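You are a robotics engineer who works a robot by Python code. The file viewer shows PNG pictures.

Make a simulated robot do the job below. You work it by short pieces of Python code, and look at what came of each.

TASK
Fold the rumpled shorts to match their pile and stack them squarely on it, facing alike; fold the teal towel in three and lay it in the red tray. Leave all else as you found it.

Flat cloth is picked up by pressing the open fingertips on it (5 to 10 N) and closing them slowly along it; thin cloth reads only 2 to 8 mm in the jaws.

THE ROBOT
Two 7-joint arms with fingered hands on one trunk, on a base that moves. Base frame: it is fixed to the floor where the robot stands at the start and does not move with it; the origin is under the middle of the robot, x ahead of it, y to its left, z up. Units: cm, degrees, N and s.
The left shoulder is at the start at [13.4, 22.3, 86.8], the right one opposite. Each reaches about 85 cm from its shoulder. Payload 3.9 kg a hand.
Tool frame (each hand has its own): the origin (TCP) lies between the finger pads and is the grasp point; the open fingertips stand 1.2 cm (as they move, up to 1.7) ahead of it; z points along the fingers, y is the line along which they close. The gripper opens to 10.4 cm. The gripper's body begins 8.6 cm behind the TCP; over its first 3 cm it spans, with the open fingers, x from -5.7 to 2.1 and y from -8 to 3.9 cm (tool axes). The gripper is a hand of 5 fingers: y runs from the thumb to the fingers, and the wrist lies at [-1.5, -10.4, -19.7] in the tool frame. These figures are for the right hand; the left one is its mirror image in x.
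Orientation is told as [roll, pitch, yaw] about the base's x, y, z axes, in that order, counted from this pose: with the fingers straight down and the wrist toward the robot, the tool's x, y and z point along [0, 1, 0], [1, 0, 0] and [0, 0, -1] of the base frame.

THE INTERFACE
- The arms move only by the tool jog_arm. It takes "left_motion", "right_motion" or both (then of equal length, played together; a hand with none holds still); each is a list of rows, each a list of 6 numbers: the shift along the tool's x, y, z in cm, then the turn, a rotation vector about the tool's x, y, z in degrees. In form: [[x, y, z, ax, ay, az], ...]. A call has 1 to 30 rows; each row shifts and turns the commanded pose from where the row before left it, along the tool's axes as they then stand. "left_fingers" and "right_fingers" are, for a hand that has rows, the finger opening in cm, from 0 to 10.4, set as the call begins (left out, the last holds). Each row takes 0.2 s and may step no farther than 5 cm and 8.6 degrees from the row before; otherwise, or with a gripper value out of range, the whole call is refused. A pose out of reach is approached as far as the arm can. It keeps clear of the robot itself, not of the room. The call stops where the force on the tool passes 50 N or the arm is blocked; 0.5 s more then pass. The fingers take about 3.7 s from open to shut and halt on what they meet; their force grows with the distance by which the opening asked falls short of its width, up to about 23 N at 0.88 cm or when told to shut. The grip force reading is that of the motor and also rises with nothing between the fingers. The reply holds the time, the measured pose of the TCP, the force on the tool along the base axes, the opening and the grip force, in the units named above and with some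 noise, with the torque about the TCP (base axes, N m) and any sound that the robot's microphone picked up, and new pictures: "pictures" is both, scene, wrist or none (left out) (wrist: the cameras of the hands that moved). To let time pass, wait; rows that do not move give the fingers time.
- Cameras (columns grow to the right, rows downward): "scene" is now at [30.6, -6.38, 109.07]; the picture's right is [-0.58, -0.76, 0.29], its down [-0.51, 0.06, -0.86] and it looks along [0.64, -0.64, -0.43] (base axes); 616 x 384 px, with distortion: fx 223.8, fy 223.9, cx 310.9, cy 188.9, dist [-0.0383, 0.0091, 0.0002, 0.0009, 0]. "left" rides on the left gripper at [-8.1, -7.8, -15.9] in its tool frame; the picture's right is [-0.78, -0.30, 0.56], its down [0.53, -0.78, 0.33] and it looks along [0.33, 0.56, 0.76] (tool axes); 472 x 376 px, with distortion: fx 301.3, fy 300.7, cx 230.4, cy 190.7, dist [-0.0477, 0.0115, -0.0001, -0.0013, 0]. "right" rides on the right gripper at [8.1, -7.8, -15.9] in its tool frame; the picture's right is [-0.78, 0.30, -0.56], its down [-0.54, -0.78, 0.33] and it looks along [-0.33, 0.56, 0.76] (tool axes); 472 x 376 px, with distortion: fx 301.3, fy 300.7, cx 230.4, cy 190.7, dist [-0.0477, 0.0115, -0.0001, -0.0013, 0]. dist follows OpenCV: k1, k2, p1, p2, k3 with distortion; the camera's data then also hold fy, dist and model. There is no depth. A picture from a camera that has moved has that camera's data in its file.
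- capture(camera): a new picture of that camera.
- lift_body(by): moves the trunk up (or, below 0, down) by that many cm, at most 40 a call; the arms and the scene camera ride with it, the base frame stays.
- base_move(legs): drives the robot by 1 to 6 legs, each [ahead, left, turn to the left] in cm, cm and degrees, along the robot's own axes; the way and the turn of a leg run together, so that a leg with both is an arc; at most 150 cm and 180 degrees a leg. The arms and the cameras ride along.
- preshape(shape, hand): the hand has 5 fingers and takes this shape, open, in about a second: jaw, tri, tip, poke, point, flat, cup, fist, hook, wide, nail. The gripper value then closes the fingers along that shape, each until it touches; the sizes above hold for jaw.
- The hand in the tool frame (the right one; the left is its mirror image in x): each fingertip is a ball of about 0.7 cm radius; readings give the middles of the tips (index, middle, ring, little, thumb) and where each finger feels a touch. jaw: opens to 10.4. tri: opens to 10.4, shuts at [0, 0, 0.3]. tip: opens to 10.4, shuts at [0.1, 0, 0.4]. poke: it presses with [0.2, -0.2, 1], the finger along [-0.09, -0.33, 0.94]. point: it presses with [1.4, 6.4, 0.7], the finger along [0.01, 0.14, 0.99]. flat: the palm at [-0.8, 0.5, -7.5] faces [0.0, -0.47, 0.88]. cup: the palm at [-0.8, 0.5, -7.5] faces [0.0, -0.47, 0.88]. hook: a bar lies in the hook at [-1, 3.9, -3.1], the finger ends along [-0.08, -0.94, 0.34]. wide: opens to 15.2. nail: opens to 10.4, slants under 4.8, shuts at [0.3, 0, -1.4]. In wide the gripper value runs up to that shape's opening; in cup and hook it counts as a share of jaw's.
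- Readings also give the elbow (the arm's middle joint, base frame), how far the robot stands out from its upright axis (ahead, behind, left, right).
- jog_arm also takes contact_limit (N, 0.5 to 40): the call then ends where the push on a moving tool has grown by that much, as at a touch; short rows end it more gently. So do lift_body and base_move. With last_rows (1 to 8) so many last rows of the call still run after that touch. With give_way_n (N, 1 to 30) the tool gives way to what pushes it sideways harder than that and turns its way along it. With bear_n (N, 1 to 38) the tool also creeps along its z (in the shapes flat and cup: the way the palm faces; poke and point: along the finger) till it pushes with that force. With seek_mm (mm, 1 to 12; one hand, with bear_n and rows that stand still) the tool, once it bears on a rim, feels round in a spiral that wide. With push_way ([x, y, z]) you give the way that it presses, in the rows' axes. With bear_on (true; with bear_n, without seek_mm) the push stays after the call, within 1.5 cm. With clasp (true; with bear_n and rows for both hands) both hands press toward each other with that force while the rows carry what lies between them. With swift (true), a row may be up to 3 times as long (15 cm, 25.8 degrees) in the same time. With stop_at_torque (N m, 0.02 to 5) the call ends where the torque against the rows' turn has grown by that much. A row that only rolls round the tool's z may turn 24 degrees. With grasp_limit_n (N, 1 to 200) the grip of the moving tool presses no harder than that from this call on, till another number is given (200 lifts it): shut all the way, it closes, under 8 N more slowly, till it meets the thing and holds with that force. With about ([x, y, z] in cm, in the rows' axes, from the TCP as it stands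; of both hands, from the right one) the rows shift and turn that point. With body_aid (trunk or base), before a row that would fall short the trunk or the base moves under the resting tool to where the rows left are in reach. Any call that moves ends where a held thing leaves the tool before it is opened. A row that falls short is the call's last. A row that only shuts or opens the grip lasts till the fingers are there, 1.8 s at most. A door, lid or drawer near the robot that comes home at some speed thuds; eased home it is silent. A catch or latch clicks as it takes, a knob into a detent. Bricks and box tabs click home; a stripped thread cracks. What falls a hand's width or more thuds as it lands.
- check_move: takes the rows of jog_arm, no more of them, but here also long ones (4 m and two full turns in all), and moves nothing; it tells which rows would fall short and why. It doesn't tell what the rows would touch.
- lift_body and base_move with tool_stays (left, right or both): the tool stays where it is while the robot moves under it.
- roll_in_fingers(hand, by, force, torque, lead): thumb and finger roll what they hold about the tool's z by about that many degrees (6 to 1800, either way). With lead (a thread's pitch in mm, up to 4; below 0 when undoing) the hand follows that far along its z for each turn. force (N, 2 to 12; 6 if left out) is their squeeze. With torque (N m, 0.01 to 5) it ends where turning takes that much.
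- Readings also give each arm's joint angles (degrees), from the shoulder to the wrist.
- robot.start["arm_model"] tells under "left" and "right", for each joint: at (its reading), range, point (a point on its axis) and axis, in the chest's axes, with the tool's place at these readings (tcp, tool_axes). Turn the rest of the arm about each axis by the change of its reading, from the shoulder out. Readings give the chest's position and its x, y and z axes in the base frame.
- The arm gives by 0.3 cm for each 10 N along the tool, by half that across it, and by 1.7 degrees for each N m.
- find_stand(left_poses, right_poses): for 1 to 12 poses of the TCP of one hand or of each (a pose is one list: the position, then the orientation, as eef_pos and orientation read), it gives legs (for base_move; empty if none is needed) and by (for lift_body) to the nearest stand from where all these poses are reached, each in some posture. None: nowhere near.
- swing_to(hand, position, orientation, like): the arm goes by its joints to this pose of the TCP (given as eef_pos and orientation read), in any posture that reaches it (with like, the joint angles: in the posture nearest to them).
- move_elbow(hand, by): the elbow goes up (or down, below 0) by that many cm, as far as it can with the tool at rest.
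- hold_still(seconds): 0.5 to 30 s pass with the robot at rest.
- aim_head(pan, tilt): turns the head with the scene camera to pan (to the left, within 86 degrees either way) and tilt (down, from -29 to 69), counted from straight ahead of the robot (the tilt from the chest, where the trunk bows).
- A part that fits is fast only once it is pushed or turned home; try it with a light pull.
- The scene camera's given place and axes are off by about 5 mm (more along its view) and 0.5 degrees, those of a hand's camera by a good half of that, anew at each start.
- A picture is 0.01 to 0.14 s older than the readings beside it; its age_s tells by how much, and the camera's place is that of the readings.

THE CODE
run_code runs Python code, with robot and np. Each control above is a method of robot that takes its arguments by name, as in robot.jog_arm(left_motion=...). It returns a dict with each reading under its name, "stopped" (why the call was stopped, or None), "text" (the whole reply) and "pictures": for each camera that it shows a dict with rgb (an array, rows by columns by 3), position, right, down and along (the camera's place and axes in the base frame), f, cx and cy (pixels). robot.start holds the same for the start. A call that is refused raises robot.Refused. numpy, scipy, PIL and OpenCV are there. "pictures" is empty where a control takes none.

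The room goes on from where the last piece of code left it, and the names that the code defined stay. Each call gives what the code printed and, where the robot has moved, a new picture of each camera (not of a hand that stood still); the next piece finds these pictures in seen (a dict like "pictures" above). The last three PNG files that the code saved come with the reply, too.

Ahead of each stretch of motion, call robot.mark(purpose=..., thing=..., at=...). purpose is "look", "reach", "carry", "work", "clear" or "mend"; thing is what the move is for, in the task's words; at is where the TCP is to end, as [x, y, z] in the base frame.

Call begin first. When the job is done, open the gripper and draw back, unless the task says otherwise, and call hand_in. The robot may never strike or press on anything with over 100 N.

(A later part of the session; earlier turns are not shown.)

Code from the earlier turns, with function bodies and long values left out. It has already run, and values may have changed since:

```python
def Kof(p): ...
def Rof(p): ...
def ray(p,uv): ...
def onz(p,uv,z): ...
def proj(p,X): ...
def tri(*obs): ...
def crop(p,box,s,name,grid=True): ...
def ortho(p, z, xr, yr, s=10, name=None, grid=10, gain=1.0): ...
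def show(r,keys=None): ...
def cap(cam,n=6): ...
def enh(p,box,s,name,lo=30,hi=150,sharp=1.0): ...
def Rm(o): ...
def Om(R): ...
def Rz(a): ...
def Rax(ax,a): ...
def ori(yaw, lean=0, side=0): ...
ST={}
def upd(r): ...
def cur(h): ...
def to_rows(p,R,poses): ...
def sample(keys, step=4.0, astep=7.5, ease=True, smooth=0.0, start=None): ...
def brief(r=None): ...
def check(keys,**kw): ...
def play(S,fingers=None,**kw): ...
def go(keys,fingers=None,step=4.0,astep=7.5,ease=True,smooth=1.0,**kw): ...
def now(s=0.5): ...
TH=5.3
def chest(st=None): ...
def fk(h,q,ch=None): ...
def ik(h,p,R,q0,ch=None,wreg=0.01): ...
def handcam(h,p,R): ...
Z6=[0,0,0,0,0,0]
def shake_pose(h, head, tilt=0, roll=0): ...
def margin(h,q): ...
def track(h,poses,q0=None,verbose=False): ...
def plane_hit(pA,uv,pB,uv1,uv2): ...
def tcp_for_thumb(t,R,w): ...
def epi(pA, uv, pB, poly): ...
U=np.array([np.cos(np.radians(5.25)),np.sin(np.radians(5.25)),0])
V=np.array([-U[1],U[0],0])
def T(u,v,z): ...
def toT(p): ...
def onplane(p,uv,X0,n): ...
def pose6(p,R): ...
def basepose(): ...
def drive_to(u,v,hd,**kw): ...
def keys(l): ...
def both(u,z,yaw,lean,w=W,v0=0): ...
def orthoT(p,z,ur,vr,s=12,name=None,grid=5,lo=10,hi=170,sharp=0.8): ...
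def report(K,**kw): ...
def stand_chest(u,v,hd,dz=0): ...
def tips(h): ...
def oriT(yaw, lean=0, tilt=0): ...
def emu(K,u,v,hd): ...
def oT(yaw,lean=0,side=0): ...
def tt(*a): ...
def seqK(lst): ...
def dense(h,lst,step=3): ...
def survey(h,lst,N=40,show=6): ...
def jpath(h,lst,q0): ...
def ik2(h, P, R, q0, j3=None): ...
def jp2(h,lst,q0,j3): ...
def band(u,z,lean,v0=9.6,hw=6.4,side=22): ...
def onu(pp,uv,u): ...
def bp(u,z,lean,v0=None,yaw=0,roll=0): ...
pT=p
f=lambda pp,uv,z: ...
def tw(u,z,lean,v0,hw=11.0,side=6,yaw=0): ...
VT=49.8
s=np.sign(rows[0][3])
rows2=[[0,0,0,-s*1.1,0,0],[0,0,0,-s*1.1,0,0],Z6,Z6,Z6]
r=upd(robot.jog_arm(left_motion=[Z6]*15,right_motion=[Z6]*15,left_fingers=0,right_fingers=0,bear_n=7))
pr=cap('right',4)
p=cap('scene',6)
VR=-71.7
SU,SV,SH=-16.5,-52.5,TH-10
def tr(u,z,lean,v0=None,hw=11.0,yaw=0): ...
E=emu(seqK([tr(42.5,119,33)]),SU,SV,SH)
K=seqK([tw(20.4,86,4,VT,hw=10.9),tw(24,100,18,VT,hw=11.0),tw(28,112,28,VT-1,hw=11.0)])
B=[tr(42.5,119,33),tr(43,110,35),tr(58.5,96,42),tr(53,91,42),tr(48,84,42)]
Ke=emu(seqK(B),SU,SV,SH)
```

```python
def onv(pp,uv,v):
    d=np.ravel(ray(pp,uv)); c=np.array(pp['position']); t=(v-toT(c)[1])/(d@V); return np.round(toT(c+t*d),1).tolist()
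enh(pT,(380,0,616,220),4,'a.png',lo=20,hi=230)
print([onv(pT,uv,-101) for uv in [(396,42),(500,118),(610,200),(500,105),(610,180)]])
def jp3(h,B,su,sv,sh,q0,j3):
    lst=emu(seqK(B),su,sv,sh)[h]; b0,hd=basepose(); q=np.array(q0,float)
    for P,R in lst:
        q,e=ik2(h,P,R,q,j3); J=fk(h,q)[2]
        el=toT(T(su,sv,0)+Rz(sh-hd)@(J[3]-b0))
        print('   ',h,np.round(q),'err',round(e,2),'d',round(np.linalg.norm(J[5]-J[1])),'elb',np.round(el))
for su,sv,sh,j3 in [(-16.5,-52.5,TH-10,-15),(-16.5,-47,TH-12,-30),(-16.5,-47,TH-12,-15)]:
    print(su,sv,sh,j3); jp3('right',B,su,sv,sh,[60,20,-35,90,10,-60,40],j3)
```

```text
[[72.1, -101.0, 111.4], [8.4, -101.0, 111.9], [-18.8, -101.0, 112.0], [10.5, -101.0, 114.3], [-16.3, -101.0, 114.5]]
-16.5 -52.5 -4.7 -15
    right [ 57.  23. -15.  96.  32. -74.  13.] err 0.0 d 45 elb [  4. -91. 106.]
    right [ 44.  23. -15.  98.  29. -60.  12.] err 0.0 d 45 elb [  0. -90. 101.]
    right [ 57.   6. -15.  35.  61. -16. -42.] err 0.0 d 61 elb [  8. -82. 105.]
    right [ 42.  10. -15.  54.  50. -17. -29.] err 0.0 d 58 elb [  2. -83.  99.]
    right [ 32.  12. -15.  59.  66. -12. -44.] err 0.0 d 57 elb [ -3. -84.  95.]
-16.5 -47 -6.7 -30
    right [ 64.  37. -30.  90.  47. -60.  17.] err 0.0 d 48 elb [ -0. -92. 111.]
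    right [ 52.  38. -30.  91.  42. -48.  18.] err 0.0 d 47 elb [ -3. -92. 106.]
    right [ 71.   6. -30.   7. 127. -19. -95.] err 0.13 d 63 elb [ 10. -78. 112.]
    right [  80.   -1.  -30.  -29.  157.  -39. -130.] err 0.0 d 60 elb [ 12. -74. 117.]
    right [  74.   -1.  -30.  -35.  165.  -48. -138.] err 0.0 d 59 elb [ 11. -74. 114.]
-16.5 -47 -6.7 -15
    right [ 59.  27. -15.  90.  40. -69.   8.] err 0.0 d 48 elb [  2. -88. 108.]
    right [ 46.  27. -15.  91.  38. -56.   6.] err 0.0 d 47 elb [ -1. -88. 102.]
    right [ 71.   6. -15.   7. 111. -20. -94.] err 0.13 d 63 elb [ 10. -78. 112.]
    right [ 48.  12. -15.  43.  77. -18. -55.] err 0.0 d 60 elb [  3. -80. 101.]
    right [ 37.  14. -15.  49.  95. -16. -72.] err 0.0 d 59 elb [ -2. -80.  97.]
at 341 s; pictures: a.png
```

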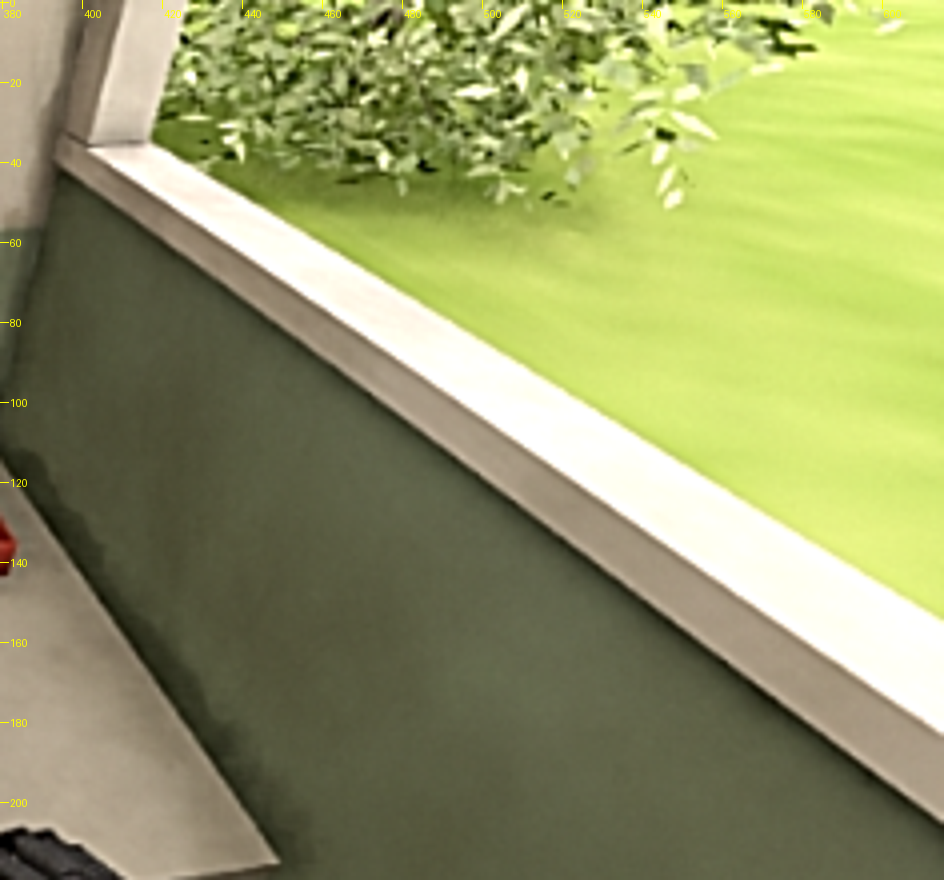

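```python
SU,SV,SH=-17,-50,TH-8
E=emu(seqK([tr(42.5,119,33)]),SU,SV,SH)
K=seqK([tw(20.4,86,4,VT,hw=10.9),tw(24,100,18,VT,hw=11.0),tw(28,112,28,VT-2,hw=11.0)])
for h in K: K[h].append(E[h][0])
S=report(K,step=2.2,smooth=1.0)
robot.mark(purpose='carry',thing='teal towel',at=list(E['right'][0][0]))
r=play(S); brief()
b0,hd=basepose()
print('elbow at tray',np.round(toT(T(SU,SV,0)+Rz(SH-hd)@(np.array(ST['right_elbow'])-b0)),1))
p=cap('scene',6); enh(p,(220,20,480,260),4,'a.png',lo=10,hi=150)
```

```text
left [ 83.   8. -66.  90.  14. -90.  71.] err 0.0 margin 25 elb [  3.  75. 118.] wr [ 10.  48. 130.]
right [ 61.  39. -27.  95.  43. -64.  22.] err 0.0 margin 32 elb [ -6.   8. 110.] wr [ 14.  20. 130.]
23 rows: every row is in reach
t 346.4 stopped None
  left [80.37, -42.04, 118.54] [-5.6, -32.7, 13.0] F [0.4, -2.4, -0.6] w 0.0 g 22.9 J [74.6, 3.7, -54.8, 90.9, 3.7, -92.1, 60.7] elb [50.3, -19.2, 113.5]
  right [85.49, -63.48, 118.51] [6.2, -32.9, 13.2] F [-1.0, 2.3, -0.6] w 0.0 g 23.2 J [55.2, 25.8, -10.6, 96.2, 34.4, -73.6, 10.3] elb [49.4, -78.6, 105.9]
elbow at tray [  4.  -89.3 105.9]
at 348 s; pictures: scene, right, left, a.png
```

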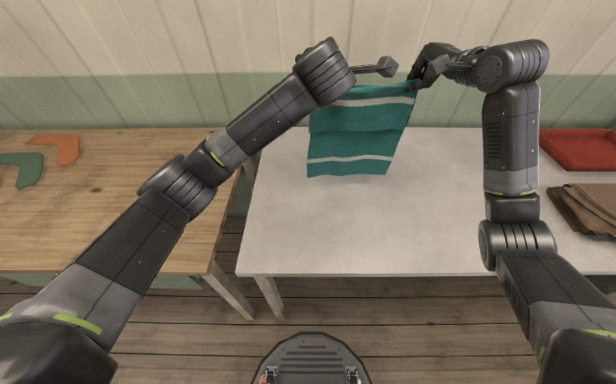

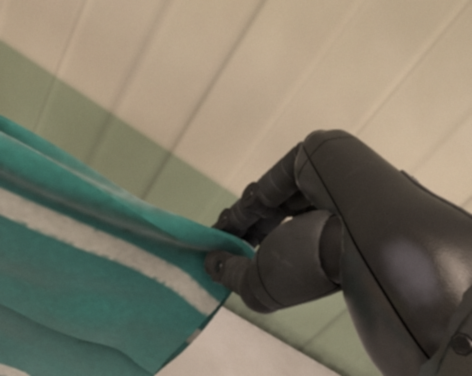

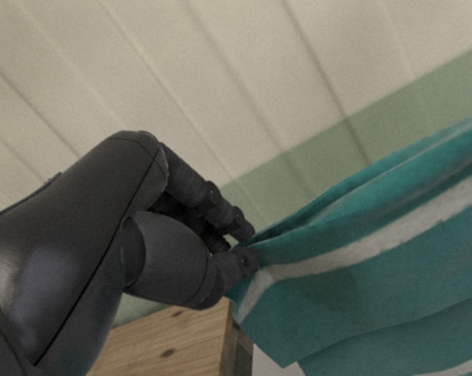

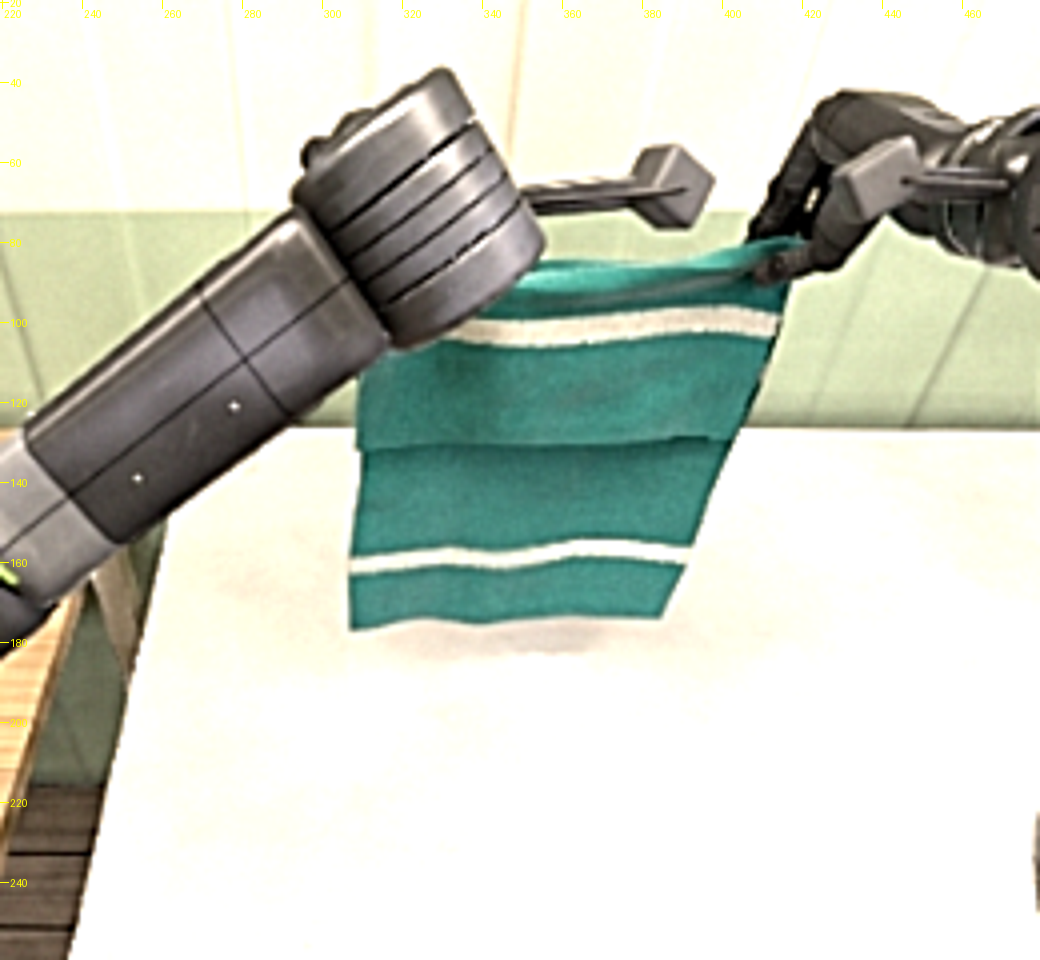

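```python
PL,PR=cur('left')[0],cur('right')[0]; ax=(PL-PR)/np.linalg.norm(PL-PR); n=np.cross(ax,[0,0,1]); n/=np.linalg.norm(n); c0=(PL+PR)/2
def onh(pp,uv,off):
    d=np.ravel(ray(pp,uv)); c=np.array(pp['position']); t=((c0+off*n-c)@n)/(d@n); x=c+t*d
    return np.round([(x-c0)@ax,x[2]-c0[2]],1).tolist()
print(n@U)
for off in (0,1,2):
    print(off,[onh(p,uv,off) for uv in [(307,177),(345,175),(385,174),(308.5,132),(355,130.5),(402,129)]])
```

```text
0.9898234023273432
0 [[15.0, -30.4], [1.8, -31.3], [-13.0, -32.9], [14.3, -12.6], [1.0, -13.4], [-13.4, -14.2]]
1 [[14.9, -31.4], [1.4, -32.4], [-13.7, -34.0], [14.2, -13.3], [0.6, -14.1], [-14.1, -14.9]]
2 [[14.7, -32.5], [1.1, -33.4], [-14.3, -35.1], [14.1, -14.0], [0.2, -14.8], [-14.7, -15.6]]
at 348 s; pictures: none, as the robot has not moved
```

```python
robot.mark(purpose='carry',thing='teal towel',at=list(T(42.5,-82.7,119)))
r=drive_to(SU,SV,SH); brief()
for h in ['left','right']: print(np.round(toT(cur(h)[0]),1), np.round(toT(np.array(ST[h+'_elbow'])),1))
p=cap('scene',6); enh(p,(220,20,480,260),4,'a.png',lo=10,hi=150)
```

```text
base [-16.59 -50.61] -1.9 None
t 353.8 stopped None
  left [103.64, -148.4, 118.53] [-5.8, -32.7, 5.7] F [0.2, -2.6, -0.7] w 0.0 g 23.2 J [74.4, 3.9, -54.7, 91.3, 3.7, -92.1, 60.7] elb [76.8, -122.0, 113.5]
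  right [105.98, -170.34, 118.55] [6.1, -33.0, 5.9] F [-0.6, 2.6, -0.4] w 0.0 g 23.1 J [55.1, 25.8, -10.6, 96.3, 34.3, -73.6, 10.4] elb [68.3, -180.8, 105.9]
[ 43.4 -60.6 118.5] [ 19.1 -31.9 113.5]
[ 43.7 -82.7 118.6] [  5.3 -89.7 105.9]
at 355 s; pictures: scene, right, left, a.png
```

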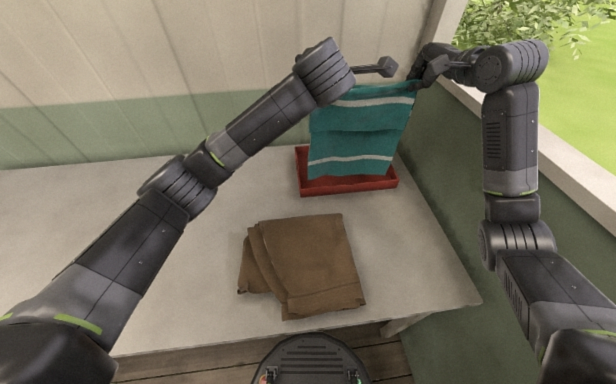

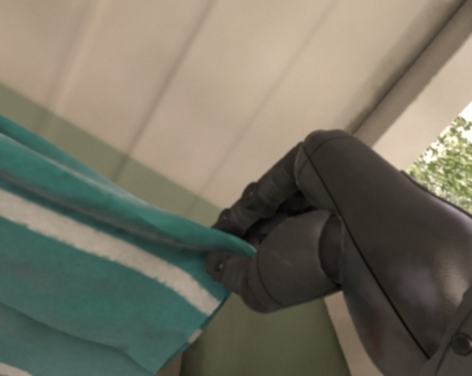

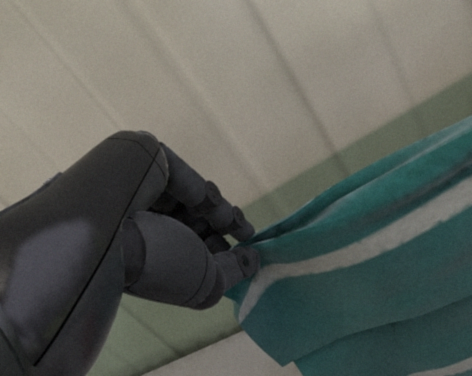

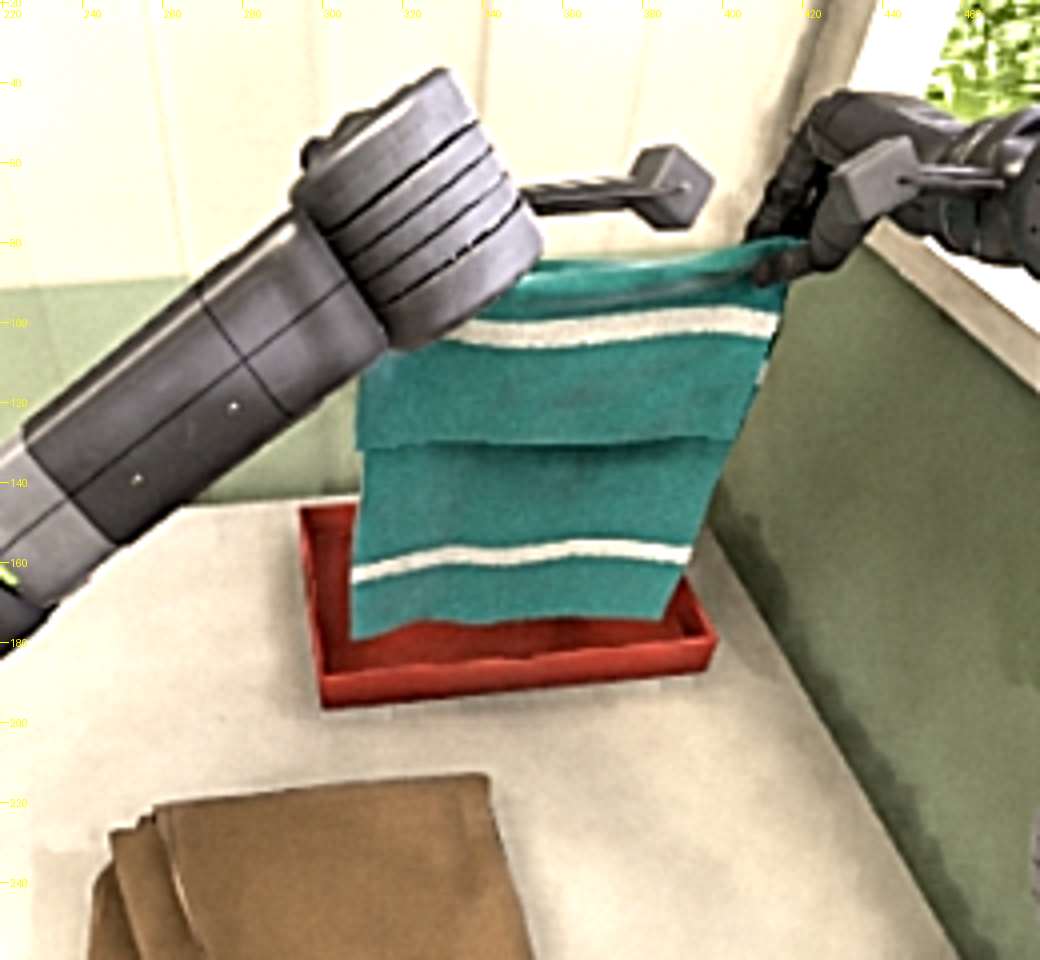

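```python
for z in (87,88,89):
    print(z,[f(p,uv,z) for uv in [(307.5,179),(325,174),(350,174),(384,174)]])
print('rim',[f(p,uv,84.7) for uv in [(299.5,189),(398.5,179),(294.5,146)]],[f(p,uv,80) for uv in [(300.5,197),(396.5,187)]])
orthoT(p,85,(-5,40),(-75,-28),16,'b.png')
```

```text
87 [[43.6, -57.0, 87.0], [45.2, -63.3, 87.0], [44.1, -71.9, 87.0], [42.6, -83.7, 87.0]]
88 [[42.6, -56.9, 88.0], [44.2, -63.1, 88.0], [43.1, -71.6, 88.0], [41.7, -83.1, 88.0]]
89 [[41.7, -56.8, 89.0], [43.2, -62.9, 89.0], [42.2, -71.2, 89.0], [40.7, -82.5, 89.0]]
rim [[41.4, -54.0, 84.7], [41.7, -89.3, 84.7], [64.9, -54.1, 84.7]] [[41.7, -54.2, 80.0], [41.9, -90.1, 80.0]]
at 355 s; pictures: b.png
```

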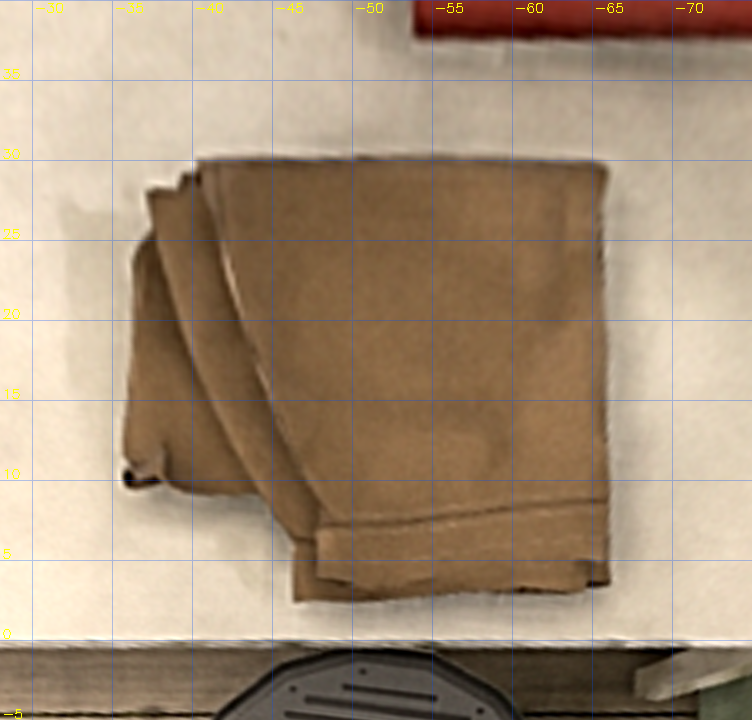

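```python
VR=-72.2
def tr(u,z,lean,v0=None,hw=10.9,yaw=0): return tw(u,z,lean,VR if v0 is None else v0,hw=hw,yaw=yaw)
K=seqK([tr(45.3,116,34),tr(45.6,111.3,35),tr(53,103.5,42),tr(60,96.5,48)])
S=report(K,step=2.0,smooth=1.0)
K2=seqK([tr(45.3,116,34),tr(45.6,111.3,35),tr(53,103.5,42),tr(60,96.5,48),tr(54,92,45),tr(48,84.5,40)])
S2=report(K2,step=3.0,smooth=0)
```

```text
left [ 67.  -8. -75.  28. -35. -39. 107.] err 0.0 margin 15 elb [ 16. -39. 109.] wr [ 39. -58. 102.]
right [ 67.  21. -71.  33.  59.   9.  15.] err 0.0 margin 31 elb [  9. -86. 110.] wr [ 39. -87. 102.]
16 rows: every row is in reach
left [ 49.   1. -74.  57. -35. -55. 100.] err 0.0 margin 17 elb [ 12. -33. 100.] wr [ 27. -58.  93.]
right [ 29.  16. -10.  64.  57. -16. -35.] err 0.0 margin 36 elb [ -3. -83.  95.] wr [ 27. -87.  93.]
17 rows: every row is in reach
at 355 s; pictures: scene
```

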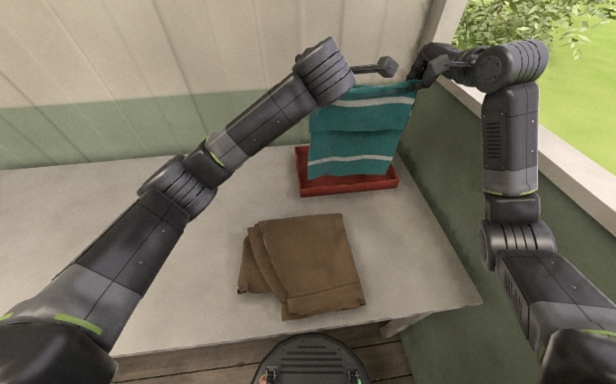

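```python
K=seqK([tr(45.3,116,34),tr(45.6,111.3,35),tr(53,103.8,42)])
S=sample(K,step=1.5,smooth=1.0)
robot.mark(purpose='work',thing='teal towel',at=list(T(60,-83,96.5)))
r=play(S); brief()
for h in ['left','right']: print(np.round(toT(cur(h)[0]),1), np.round(toT(np.array(ST[h+'_elbow'])),1))
p=cap('scene',8); enh(p,(280,90,420,210),7,'a.png',lo=10,hi=130)
```

```text
t 358.7 stopped None
  left [113.24, -148.26, 103.83] [-5.9, -41.8, 5.2] F [-0.2, -0.7, -0.3] w 0.0 g 22.7 J [62.9, 3.6, -63.1, 69.2, -16.7, -61.2, 76.0] elb [74.4, -122.2, 107.2]
  right [115.18, -169.91, 103.78] [5.9, -42.0, 5.5] F [-0.5, 0.6, -0.2] w 0.0 g 23.0 J [45.1, 19.4, -13.8, 73.7, 33.6, -35.0, -2.9] elb [66.3, -177.3, 100.8]
[ 53.  -61.4 103.8] [ 16.7 -31.9 107.2]
[ 52.9 -83.1 103.8] [  3.6 -86.  100.8]
at 359 s; pictures: scene, right, left, a.png
```

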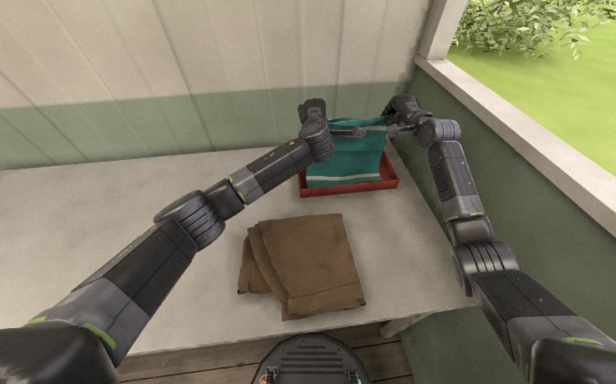

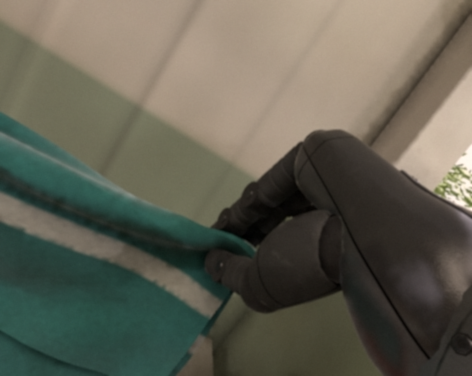

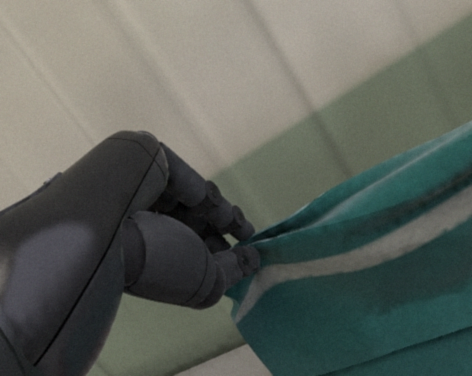

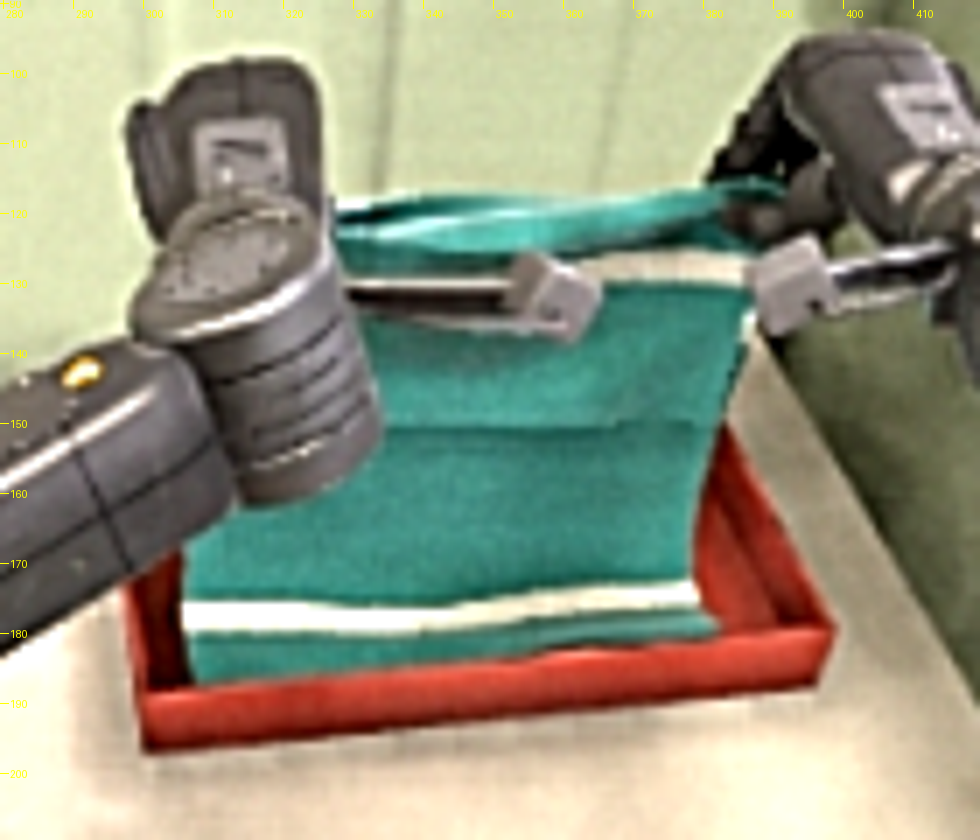

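```python
for z in (80.8,82,83):
    print(z,[f(p,uv,z) for uv in [(306,177.5),(335,178),(360,175),(379,174.5),(382,180),(307,187)]])
```

```text
80.8 [[50.4, -57.1, 80.8], [48.7, -68.0, 80.8], [49.1, -77.9, 80.8], [48.4, -85.3, 80.8], [45.5, -85.5, 80.8], [45.5, -57.0, 80.8]]
82 [[49.2, -57.0, 82.0], [47.6, -67.7, 82.0], [48.0, -77.4, 82.0], [47.3, -84.6, 82.0], [44.4, -84.8, 82.0], [44.5, -56.9, 82.0]]
83 [[48.3, -56.9, 83.0], [46.7, -67.4, 83.0], [47.0, -77.0, 83.0], [46.4, -84.1, 83.0], [43.5, -84.3, 83.0], [43.6, -56.8, 83.0]]
at 359 s; pictures: none, as the robot has not moved
```

```python
K=seqK([tr(60,98.2,47),tr(59.4,95.0,45),tr(53.5,90.3,35),tr(49.5,87.0,28)])
S=report(K,step=1.5,smooth=0.7)
print([np.round(toT(s[0]),1)[[0,2]].tolist() for s in S['right']])
```

```text
left [ 55.   2. -70.  58. -12. -55.  84.] err 0.0 margin 15 elb [ 14. -33. 103.] wr [ 31. -58.  99.]
right [ 38.  18. -16.  63.  36. -32.  -8.] err 0.0 margin 34 elb [  1. -85.  98.] wr [ 31. -87.  99.]
19 rows: every row is in reach
[[53.5, 103.4], [54.4, 102.6], [55.5, 101.7], [56.7, 100.8], [57.8, 99.9], [58.9, 99.1], [59.7, 98.1], [59.7, 96.7], [59.4, 95.4], [58.5, 94.3], [57.4, 93.4], [56.3, 92.5], [55.2, 91.6], [54.0, 90.7], [52.9, 89.8], [51.8, 88.9], [50.7, 88.0], [49.9, 87.3], [49.5, 87.0]]
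at 359 s; pictures: scene
```

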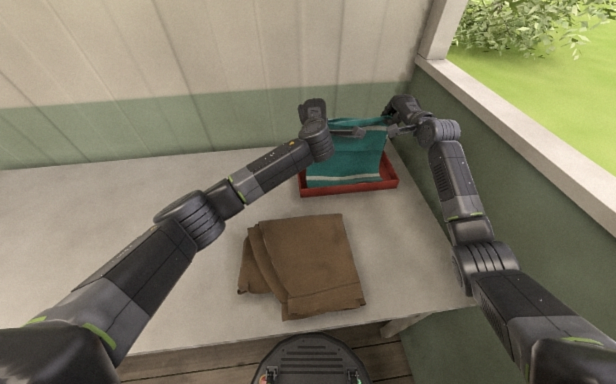

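```python
S1={h:S[h][:12] for h in S}
r=play(S1); brief()
p=cap('scene',8); enh(p,(280,110,420,210),7,'a.png',lo=10,hi=130)
pl=cap('left',4); pr=cap('right',4)
enh(pr,(0,150,330,376),3,'b.png',lo=10,hi=130); enh(pl,(142,150,472,376),3,'c.png',lo=10,hi=130)
```

```text
t 362.3 stopped None
  left [116.56, -147.84, 92.59] [-5.8, -40.2, 5.2] F [0.0, -0.9, -0.1] w 0.0 g 23.1 J [66.4, -1.4, -83.7, 44.3, -16.7, -47.9, 100.5] elb [74.8, -125.3, 108.3]
  right [118.57, -169.56, 92.56] [6.4, -39.7, 4.9] F [-0.3, 0.8, -0.2] w 0.0 g 22.6 J [49.7, 18.6, -27.9, 48.6, 52.3, -14.6, -15.3] elb [68.0, -176.5, 102.4]
at 362 s; pictures: scene, right, left, a.png, b.png, c.png
```

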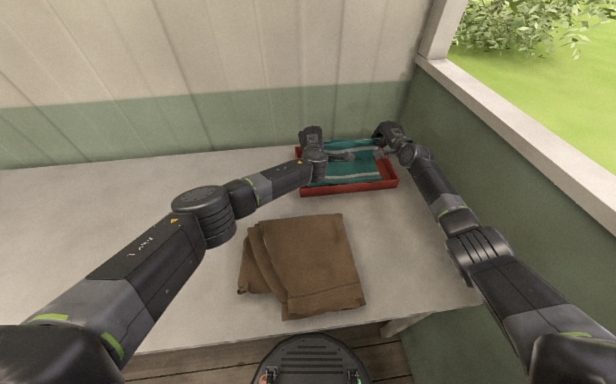

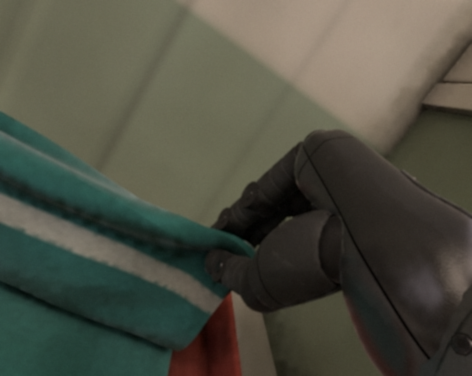

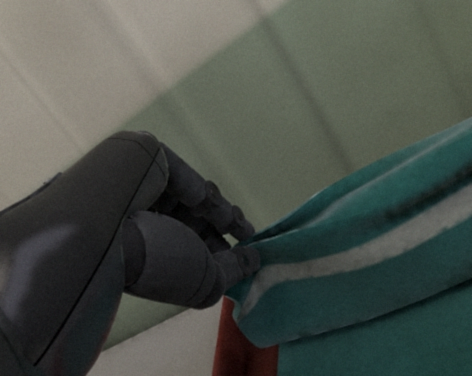

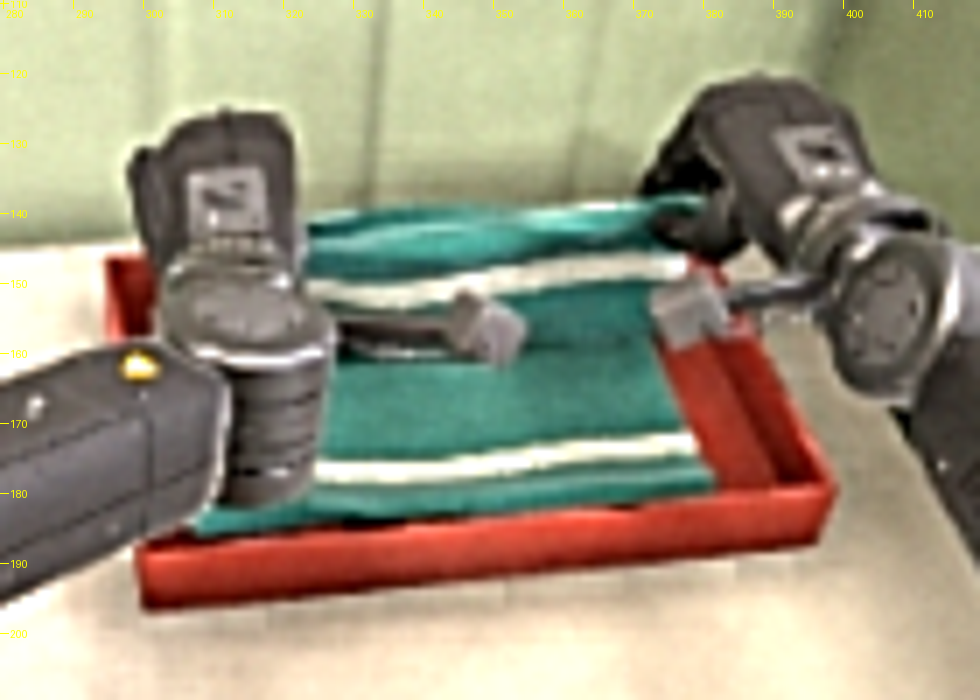

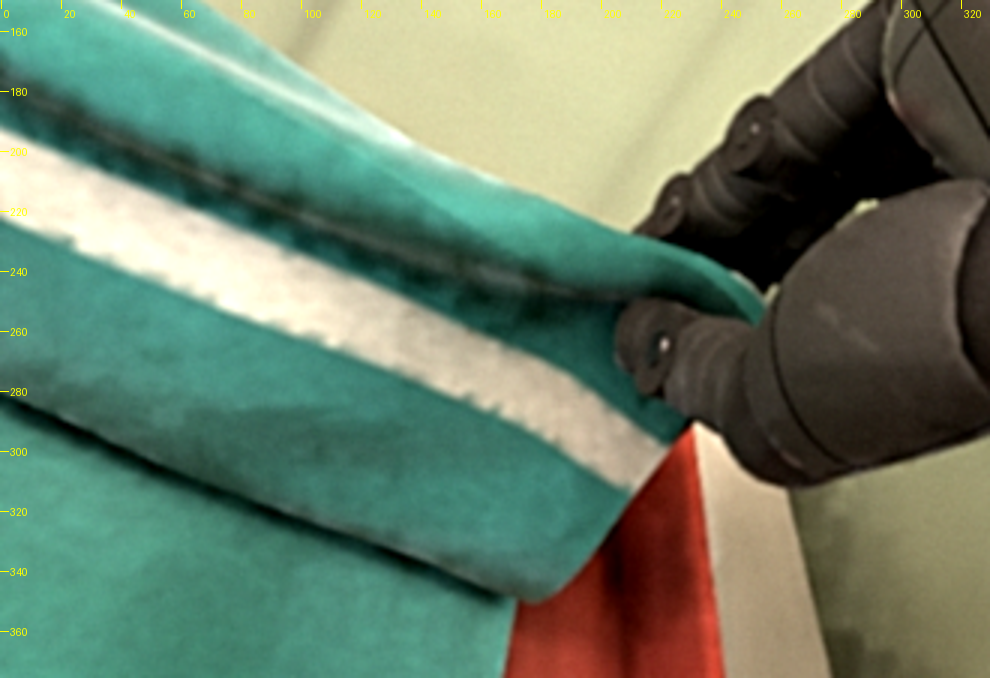

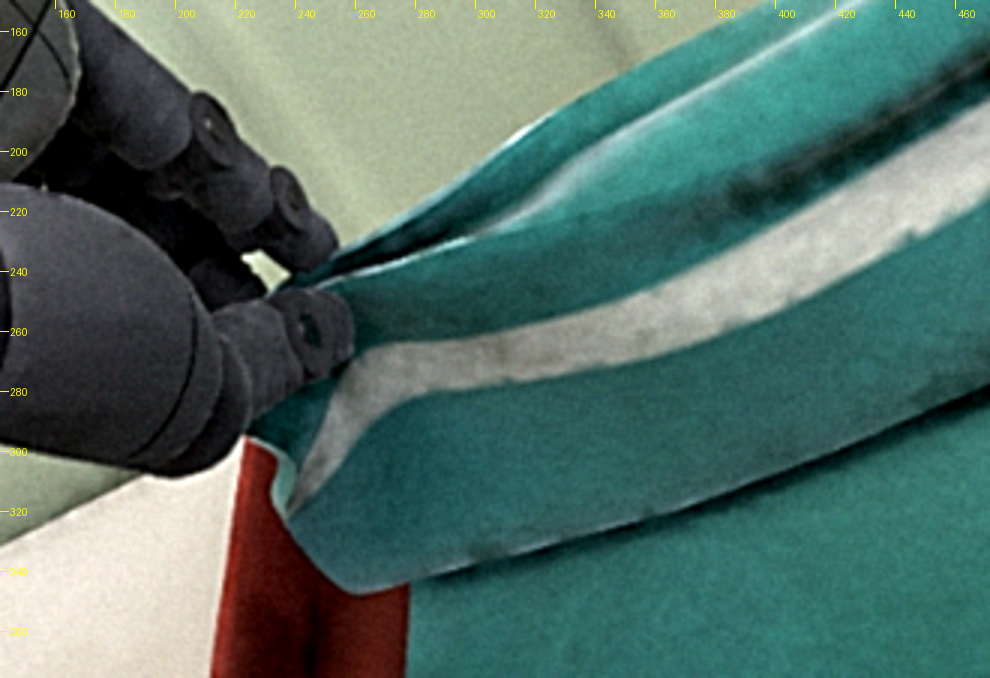

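```python
K=seqK([tr(52.5,89.5,33),tr(47.3,85.0,25)])
S=report(K,step=1.5,smooth=0.7)
robot.mark(purpose='carry',thing='teal towel',at=list(T(47.3,-83.1,85)))
r=play(S,contact_limit=6); brief()
for h in ['left','right']: print(np.round(toT(cur(h)[0]),1), np.round(toT(np.array(ST[h+'_elbow'])),1))
p=cap('scene',8); enh(p,(280,120,420,220),7,'a.png',lo=10,hi=130)
pl=cap('left',4); pr=cap('right',4)
enh(pr,(0,100,330,376),3,'b.png',lo=10,hi=130); enh(pl,(142,100,472,376),3,'c.png',lo=10,hi=130)
```

```text
left [ 56.   4. -77.  61.  -7. -58.  88.] err 0.0 margin 22 elb [ 15. -32. 103.] wr [ 30. -58.  98.]
right [ 36.  23. -23.  67.  36. -32.   2.] err 0.0 margin 42 elb [ -1. -87.  98.] wr [ 30. -87.  98.]
10 rows: every row is in reach
t 368.2 stopped None
  left [107.52, -148.76, 85.05] [-6.0, -24.7, 5.2] F [0.1, -0.7, 0.2] w 0.0 g 23.3 J [59.8, 4.5, -82.5, 62.2, -3.2, -58.8, 91.3] elb [73.3, -121.9, 104.8]
  right [109.55, -170.43, 85.02] [5.8, -25.0, 5.5] F [-0.1, 0.5, 0.0] w 0.0 g 23.2 J [35.0, 21.9, -20.3, 67.8, 34.7, -33.5, -0.4] elb [61.9, -178.3, 97.2]
[ 47.3 -61.3  85. ] [ 15.6 -31.5 104.8]
[ 47.3 -83.1  85. ] [ -0.9 -86.6  97.2]
at 368 s; pictures: scene, right, left, a.png, b.png, c.png
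```

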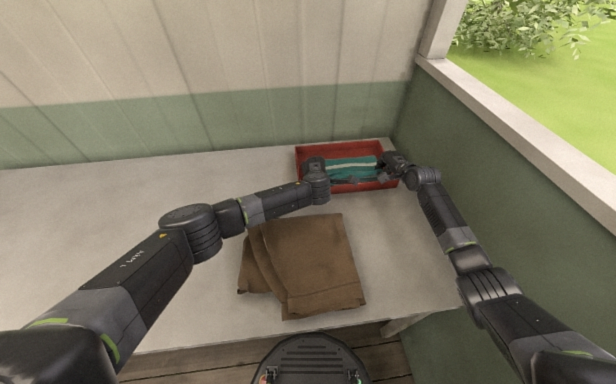

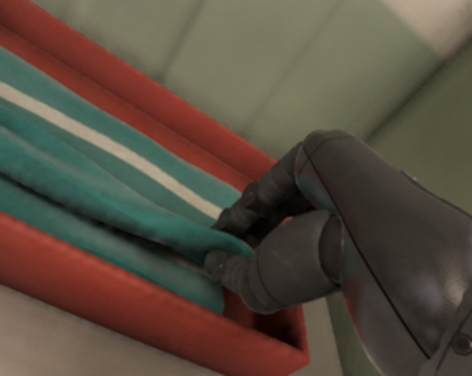

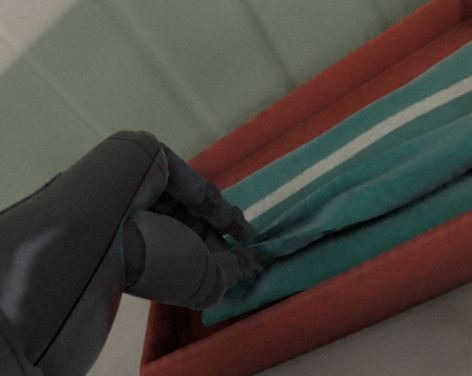

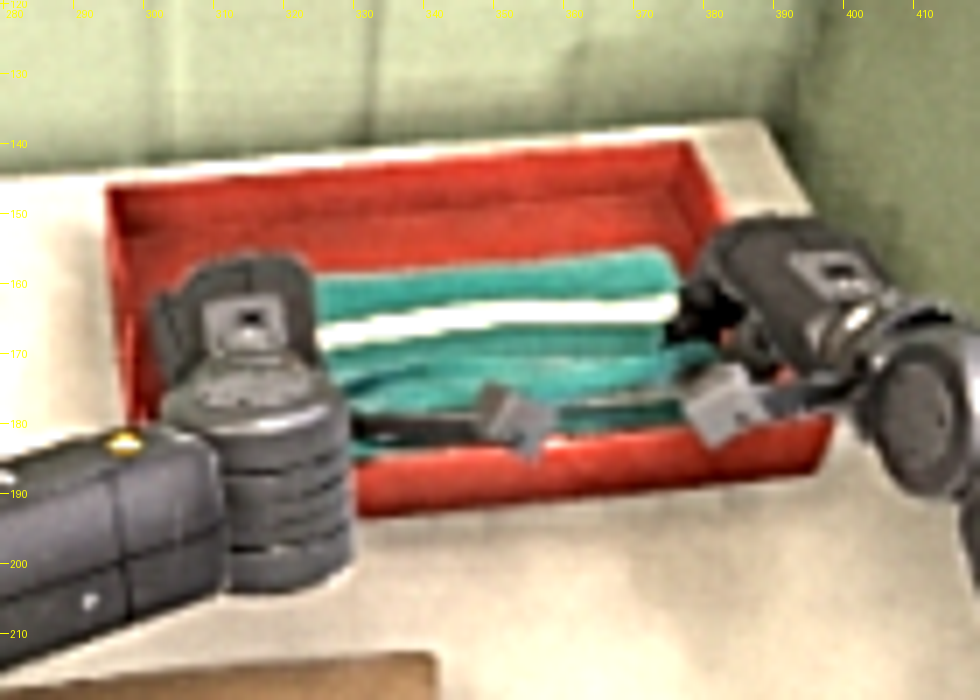

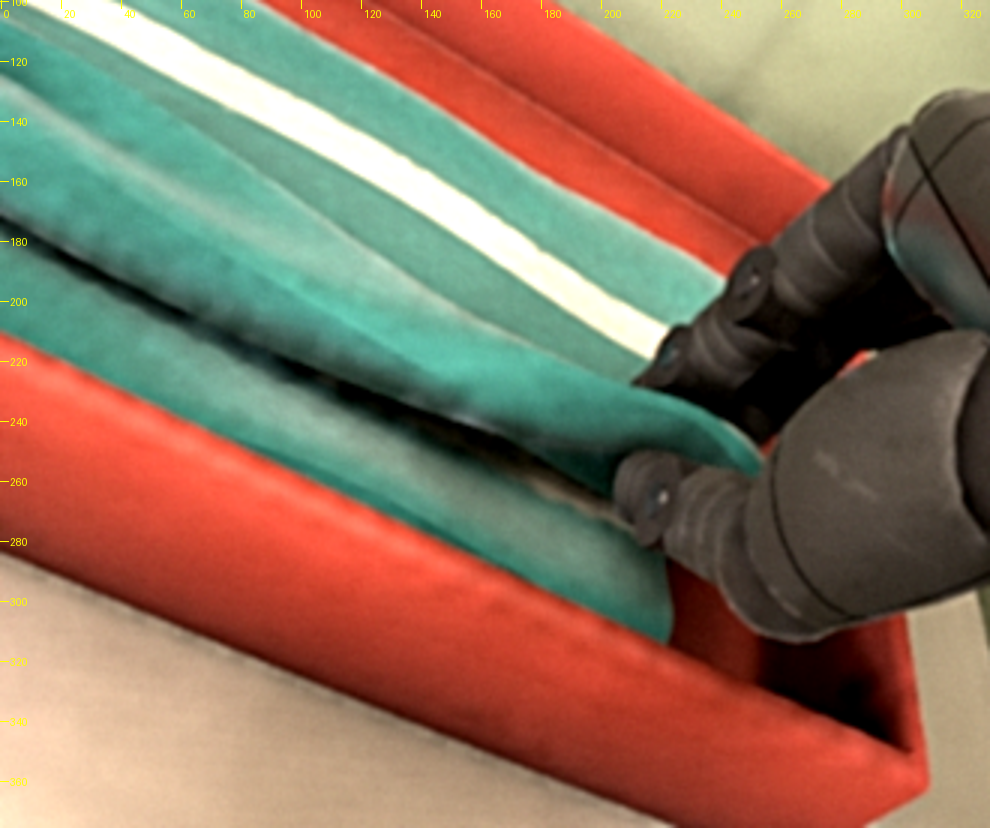

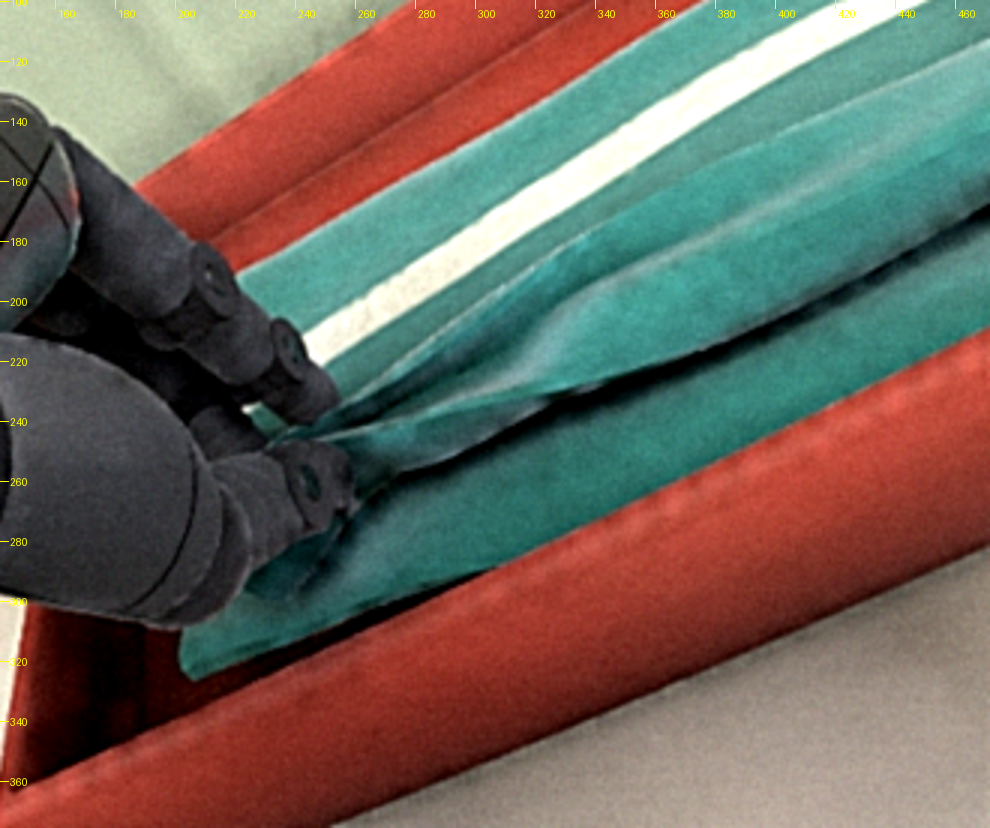

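```python
for z in (81,82,83):
    print(z,'fold',[f(p,uv,z) for uv in [(326,159.7),(350,157.5),(372,155.3)]],'Lcam',[f(pl,uv,z) for uv in [(205,326),(250,312),(295,294)]],'Rcam',[f(pr,uv,z) for uv in [(222,312),(222,290),(190,280)]])
print('fold in hand cams',[[f(pl,(300,148),z),f(pr,(180,155),z)] for z in (82,83)])
```

```text
81 fold [[58.9, -66.3, 81.0], [59.0, -76.4, 81.0], [59.3, -85.8, 81.0]] Lcam [[45.8, -56.2, 81.0], [45.3, -59.9, 81.0], [45.1, -63.2, 81.0]] Rcam [[45.9, -85.5, 81.0], [47.7, -85.3, 81.0], [47.2, -82.7, 81.0]]
82 fold [[57.8, -66.1, 82.0], [57.9, -76.0, 82.0], [58.1, -85.3, 82.0]] Lcam [[45.0, -56.9, 82.0], [44.5, -60.4, 82.0], [44.4, -63.5, 82.0]] Rcam [[45.1, -85.0, 82.0], [46.8, -84.8, 82.0], [46.3, -82.3, 82.0]]
83 fold [[56.7, -65.8, 83.0], [56.8, -75.6, 83.0], [57.0, -84.7, 83.0]] Lcam [[44.2, -57.6, 83.0], [43.8, -60.9, 83.0], [43.6, -63.8, 83.0]] Rcam [[44.3, -84.4, 83.0], [45.9, -84.2, 83.0], [45.4, -81.9, 83.0]]
fold in hand cams [[[58.8, -68.1, 82.0], [60.0, -78.3, 82.0]], [[57.1, -68.1, 83.0], [58.2, -78.1, 83.0]]]
at 368 s; pictures: none, as the robot has not moved
```

```python
pl=cap('left',16); pr=cap('right',16)
enh(pl,(185,255,325,345),7,'a.png',lo=5,hi=90); enh(pr,(130,240,260,340),7,'b.png',lo=5,hi=100)
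```

```text
at 368 s; pictures: a.png, b.png
```

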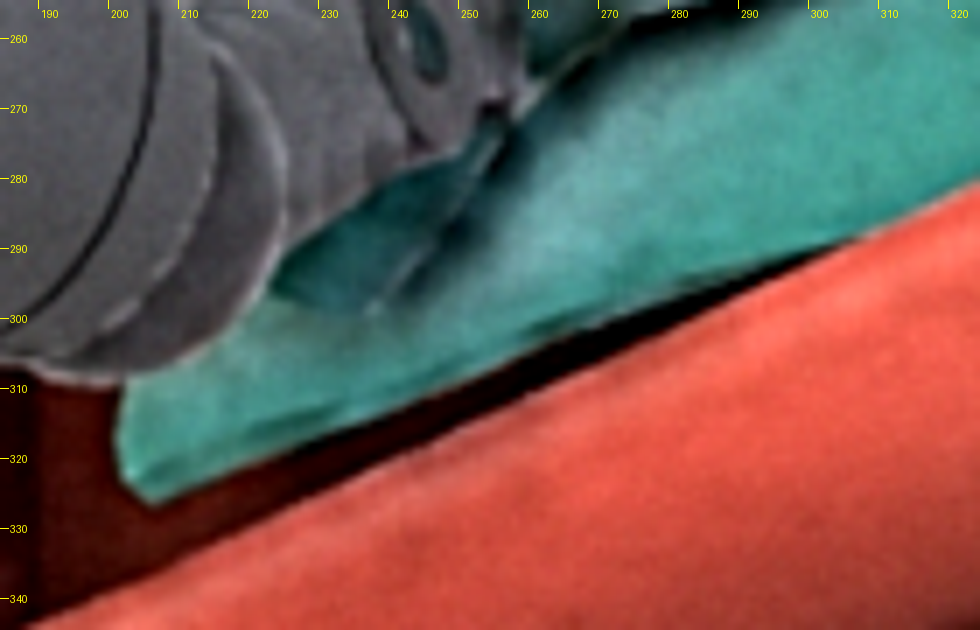

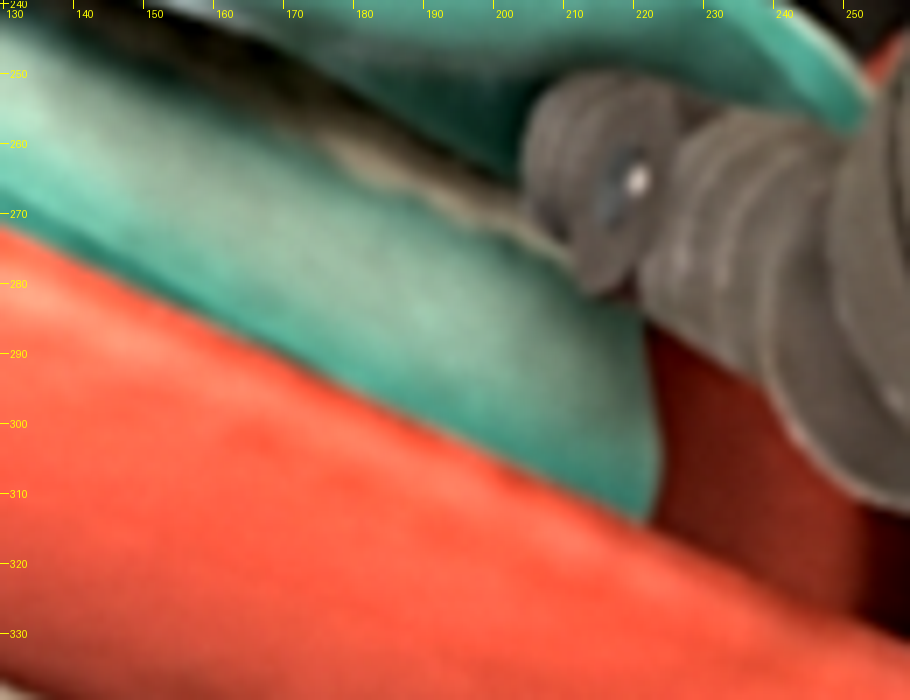

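```python
K=seqK([tr(48,98,30),tr(46,110,33),tr(44.6,115.5,33)])
S=report(K,step=2.5,smooth=1.0)
```

```text
left [ 82.   9. -70.  89.  12. -86.  74.] err 0.0 margin 28 elb [ 20. -29. 117.] wr [ 25. -58. 126.]
right [ 54.  32. -18.  95.  37. -65.  16.] err 0.0 margin 45 elb [  3. -92. 106.] wr [ 25. -87. 126.]
14 rows: every row is in reach
at 368 s; pictures: scene
```

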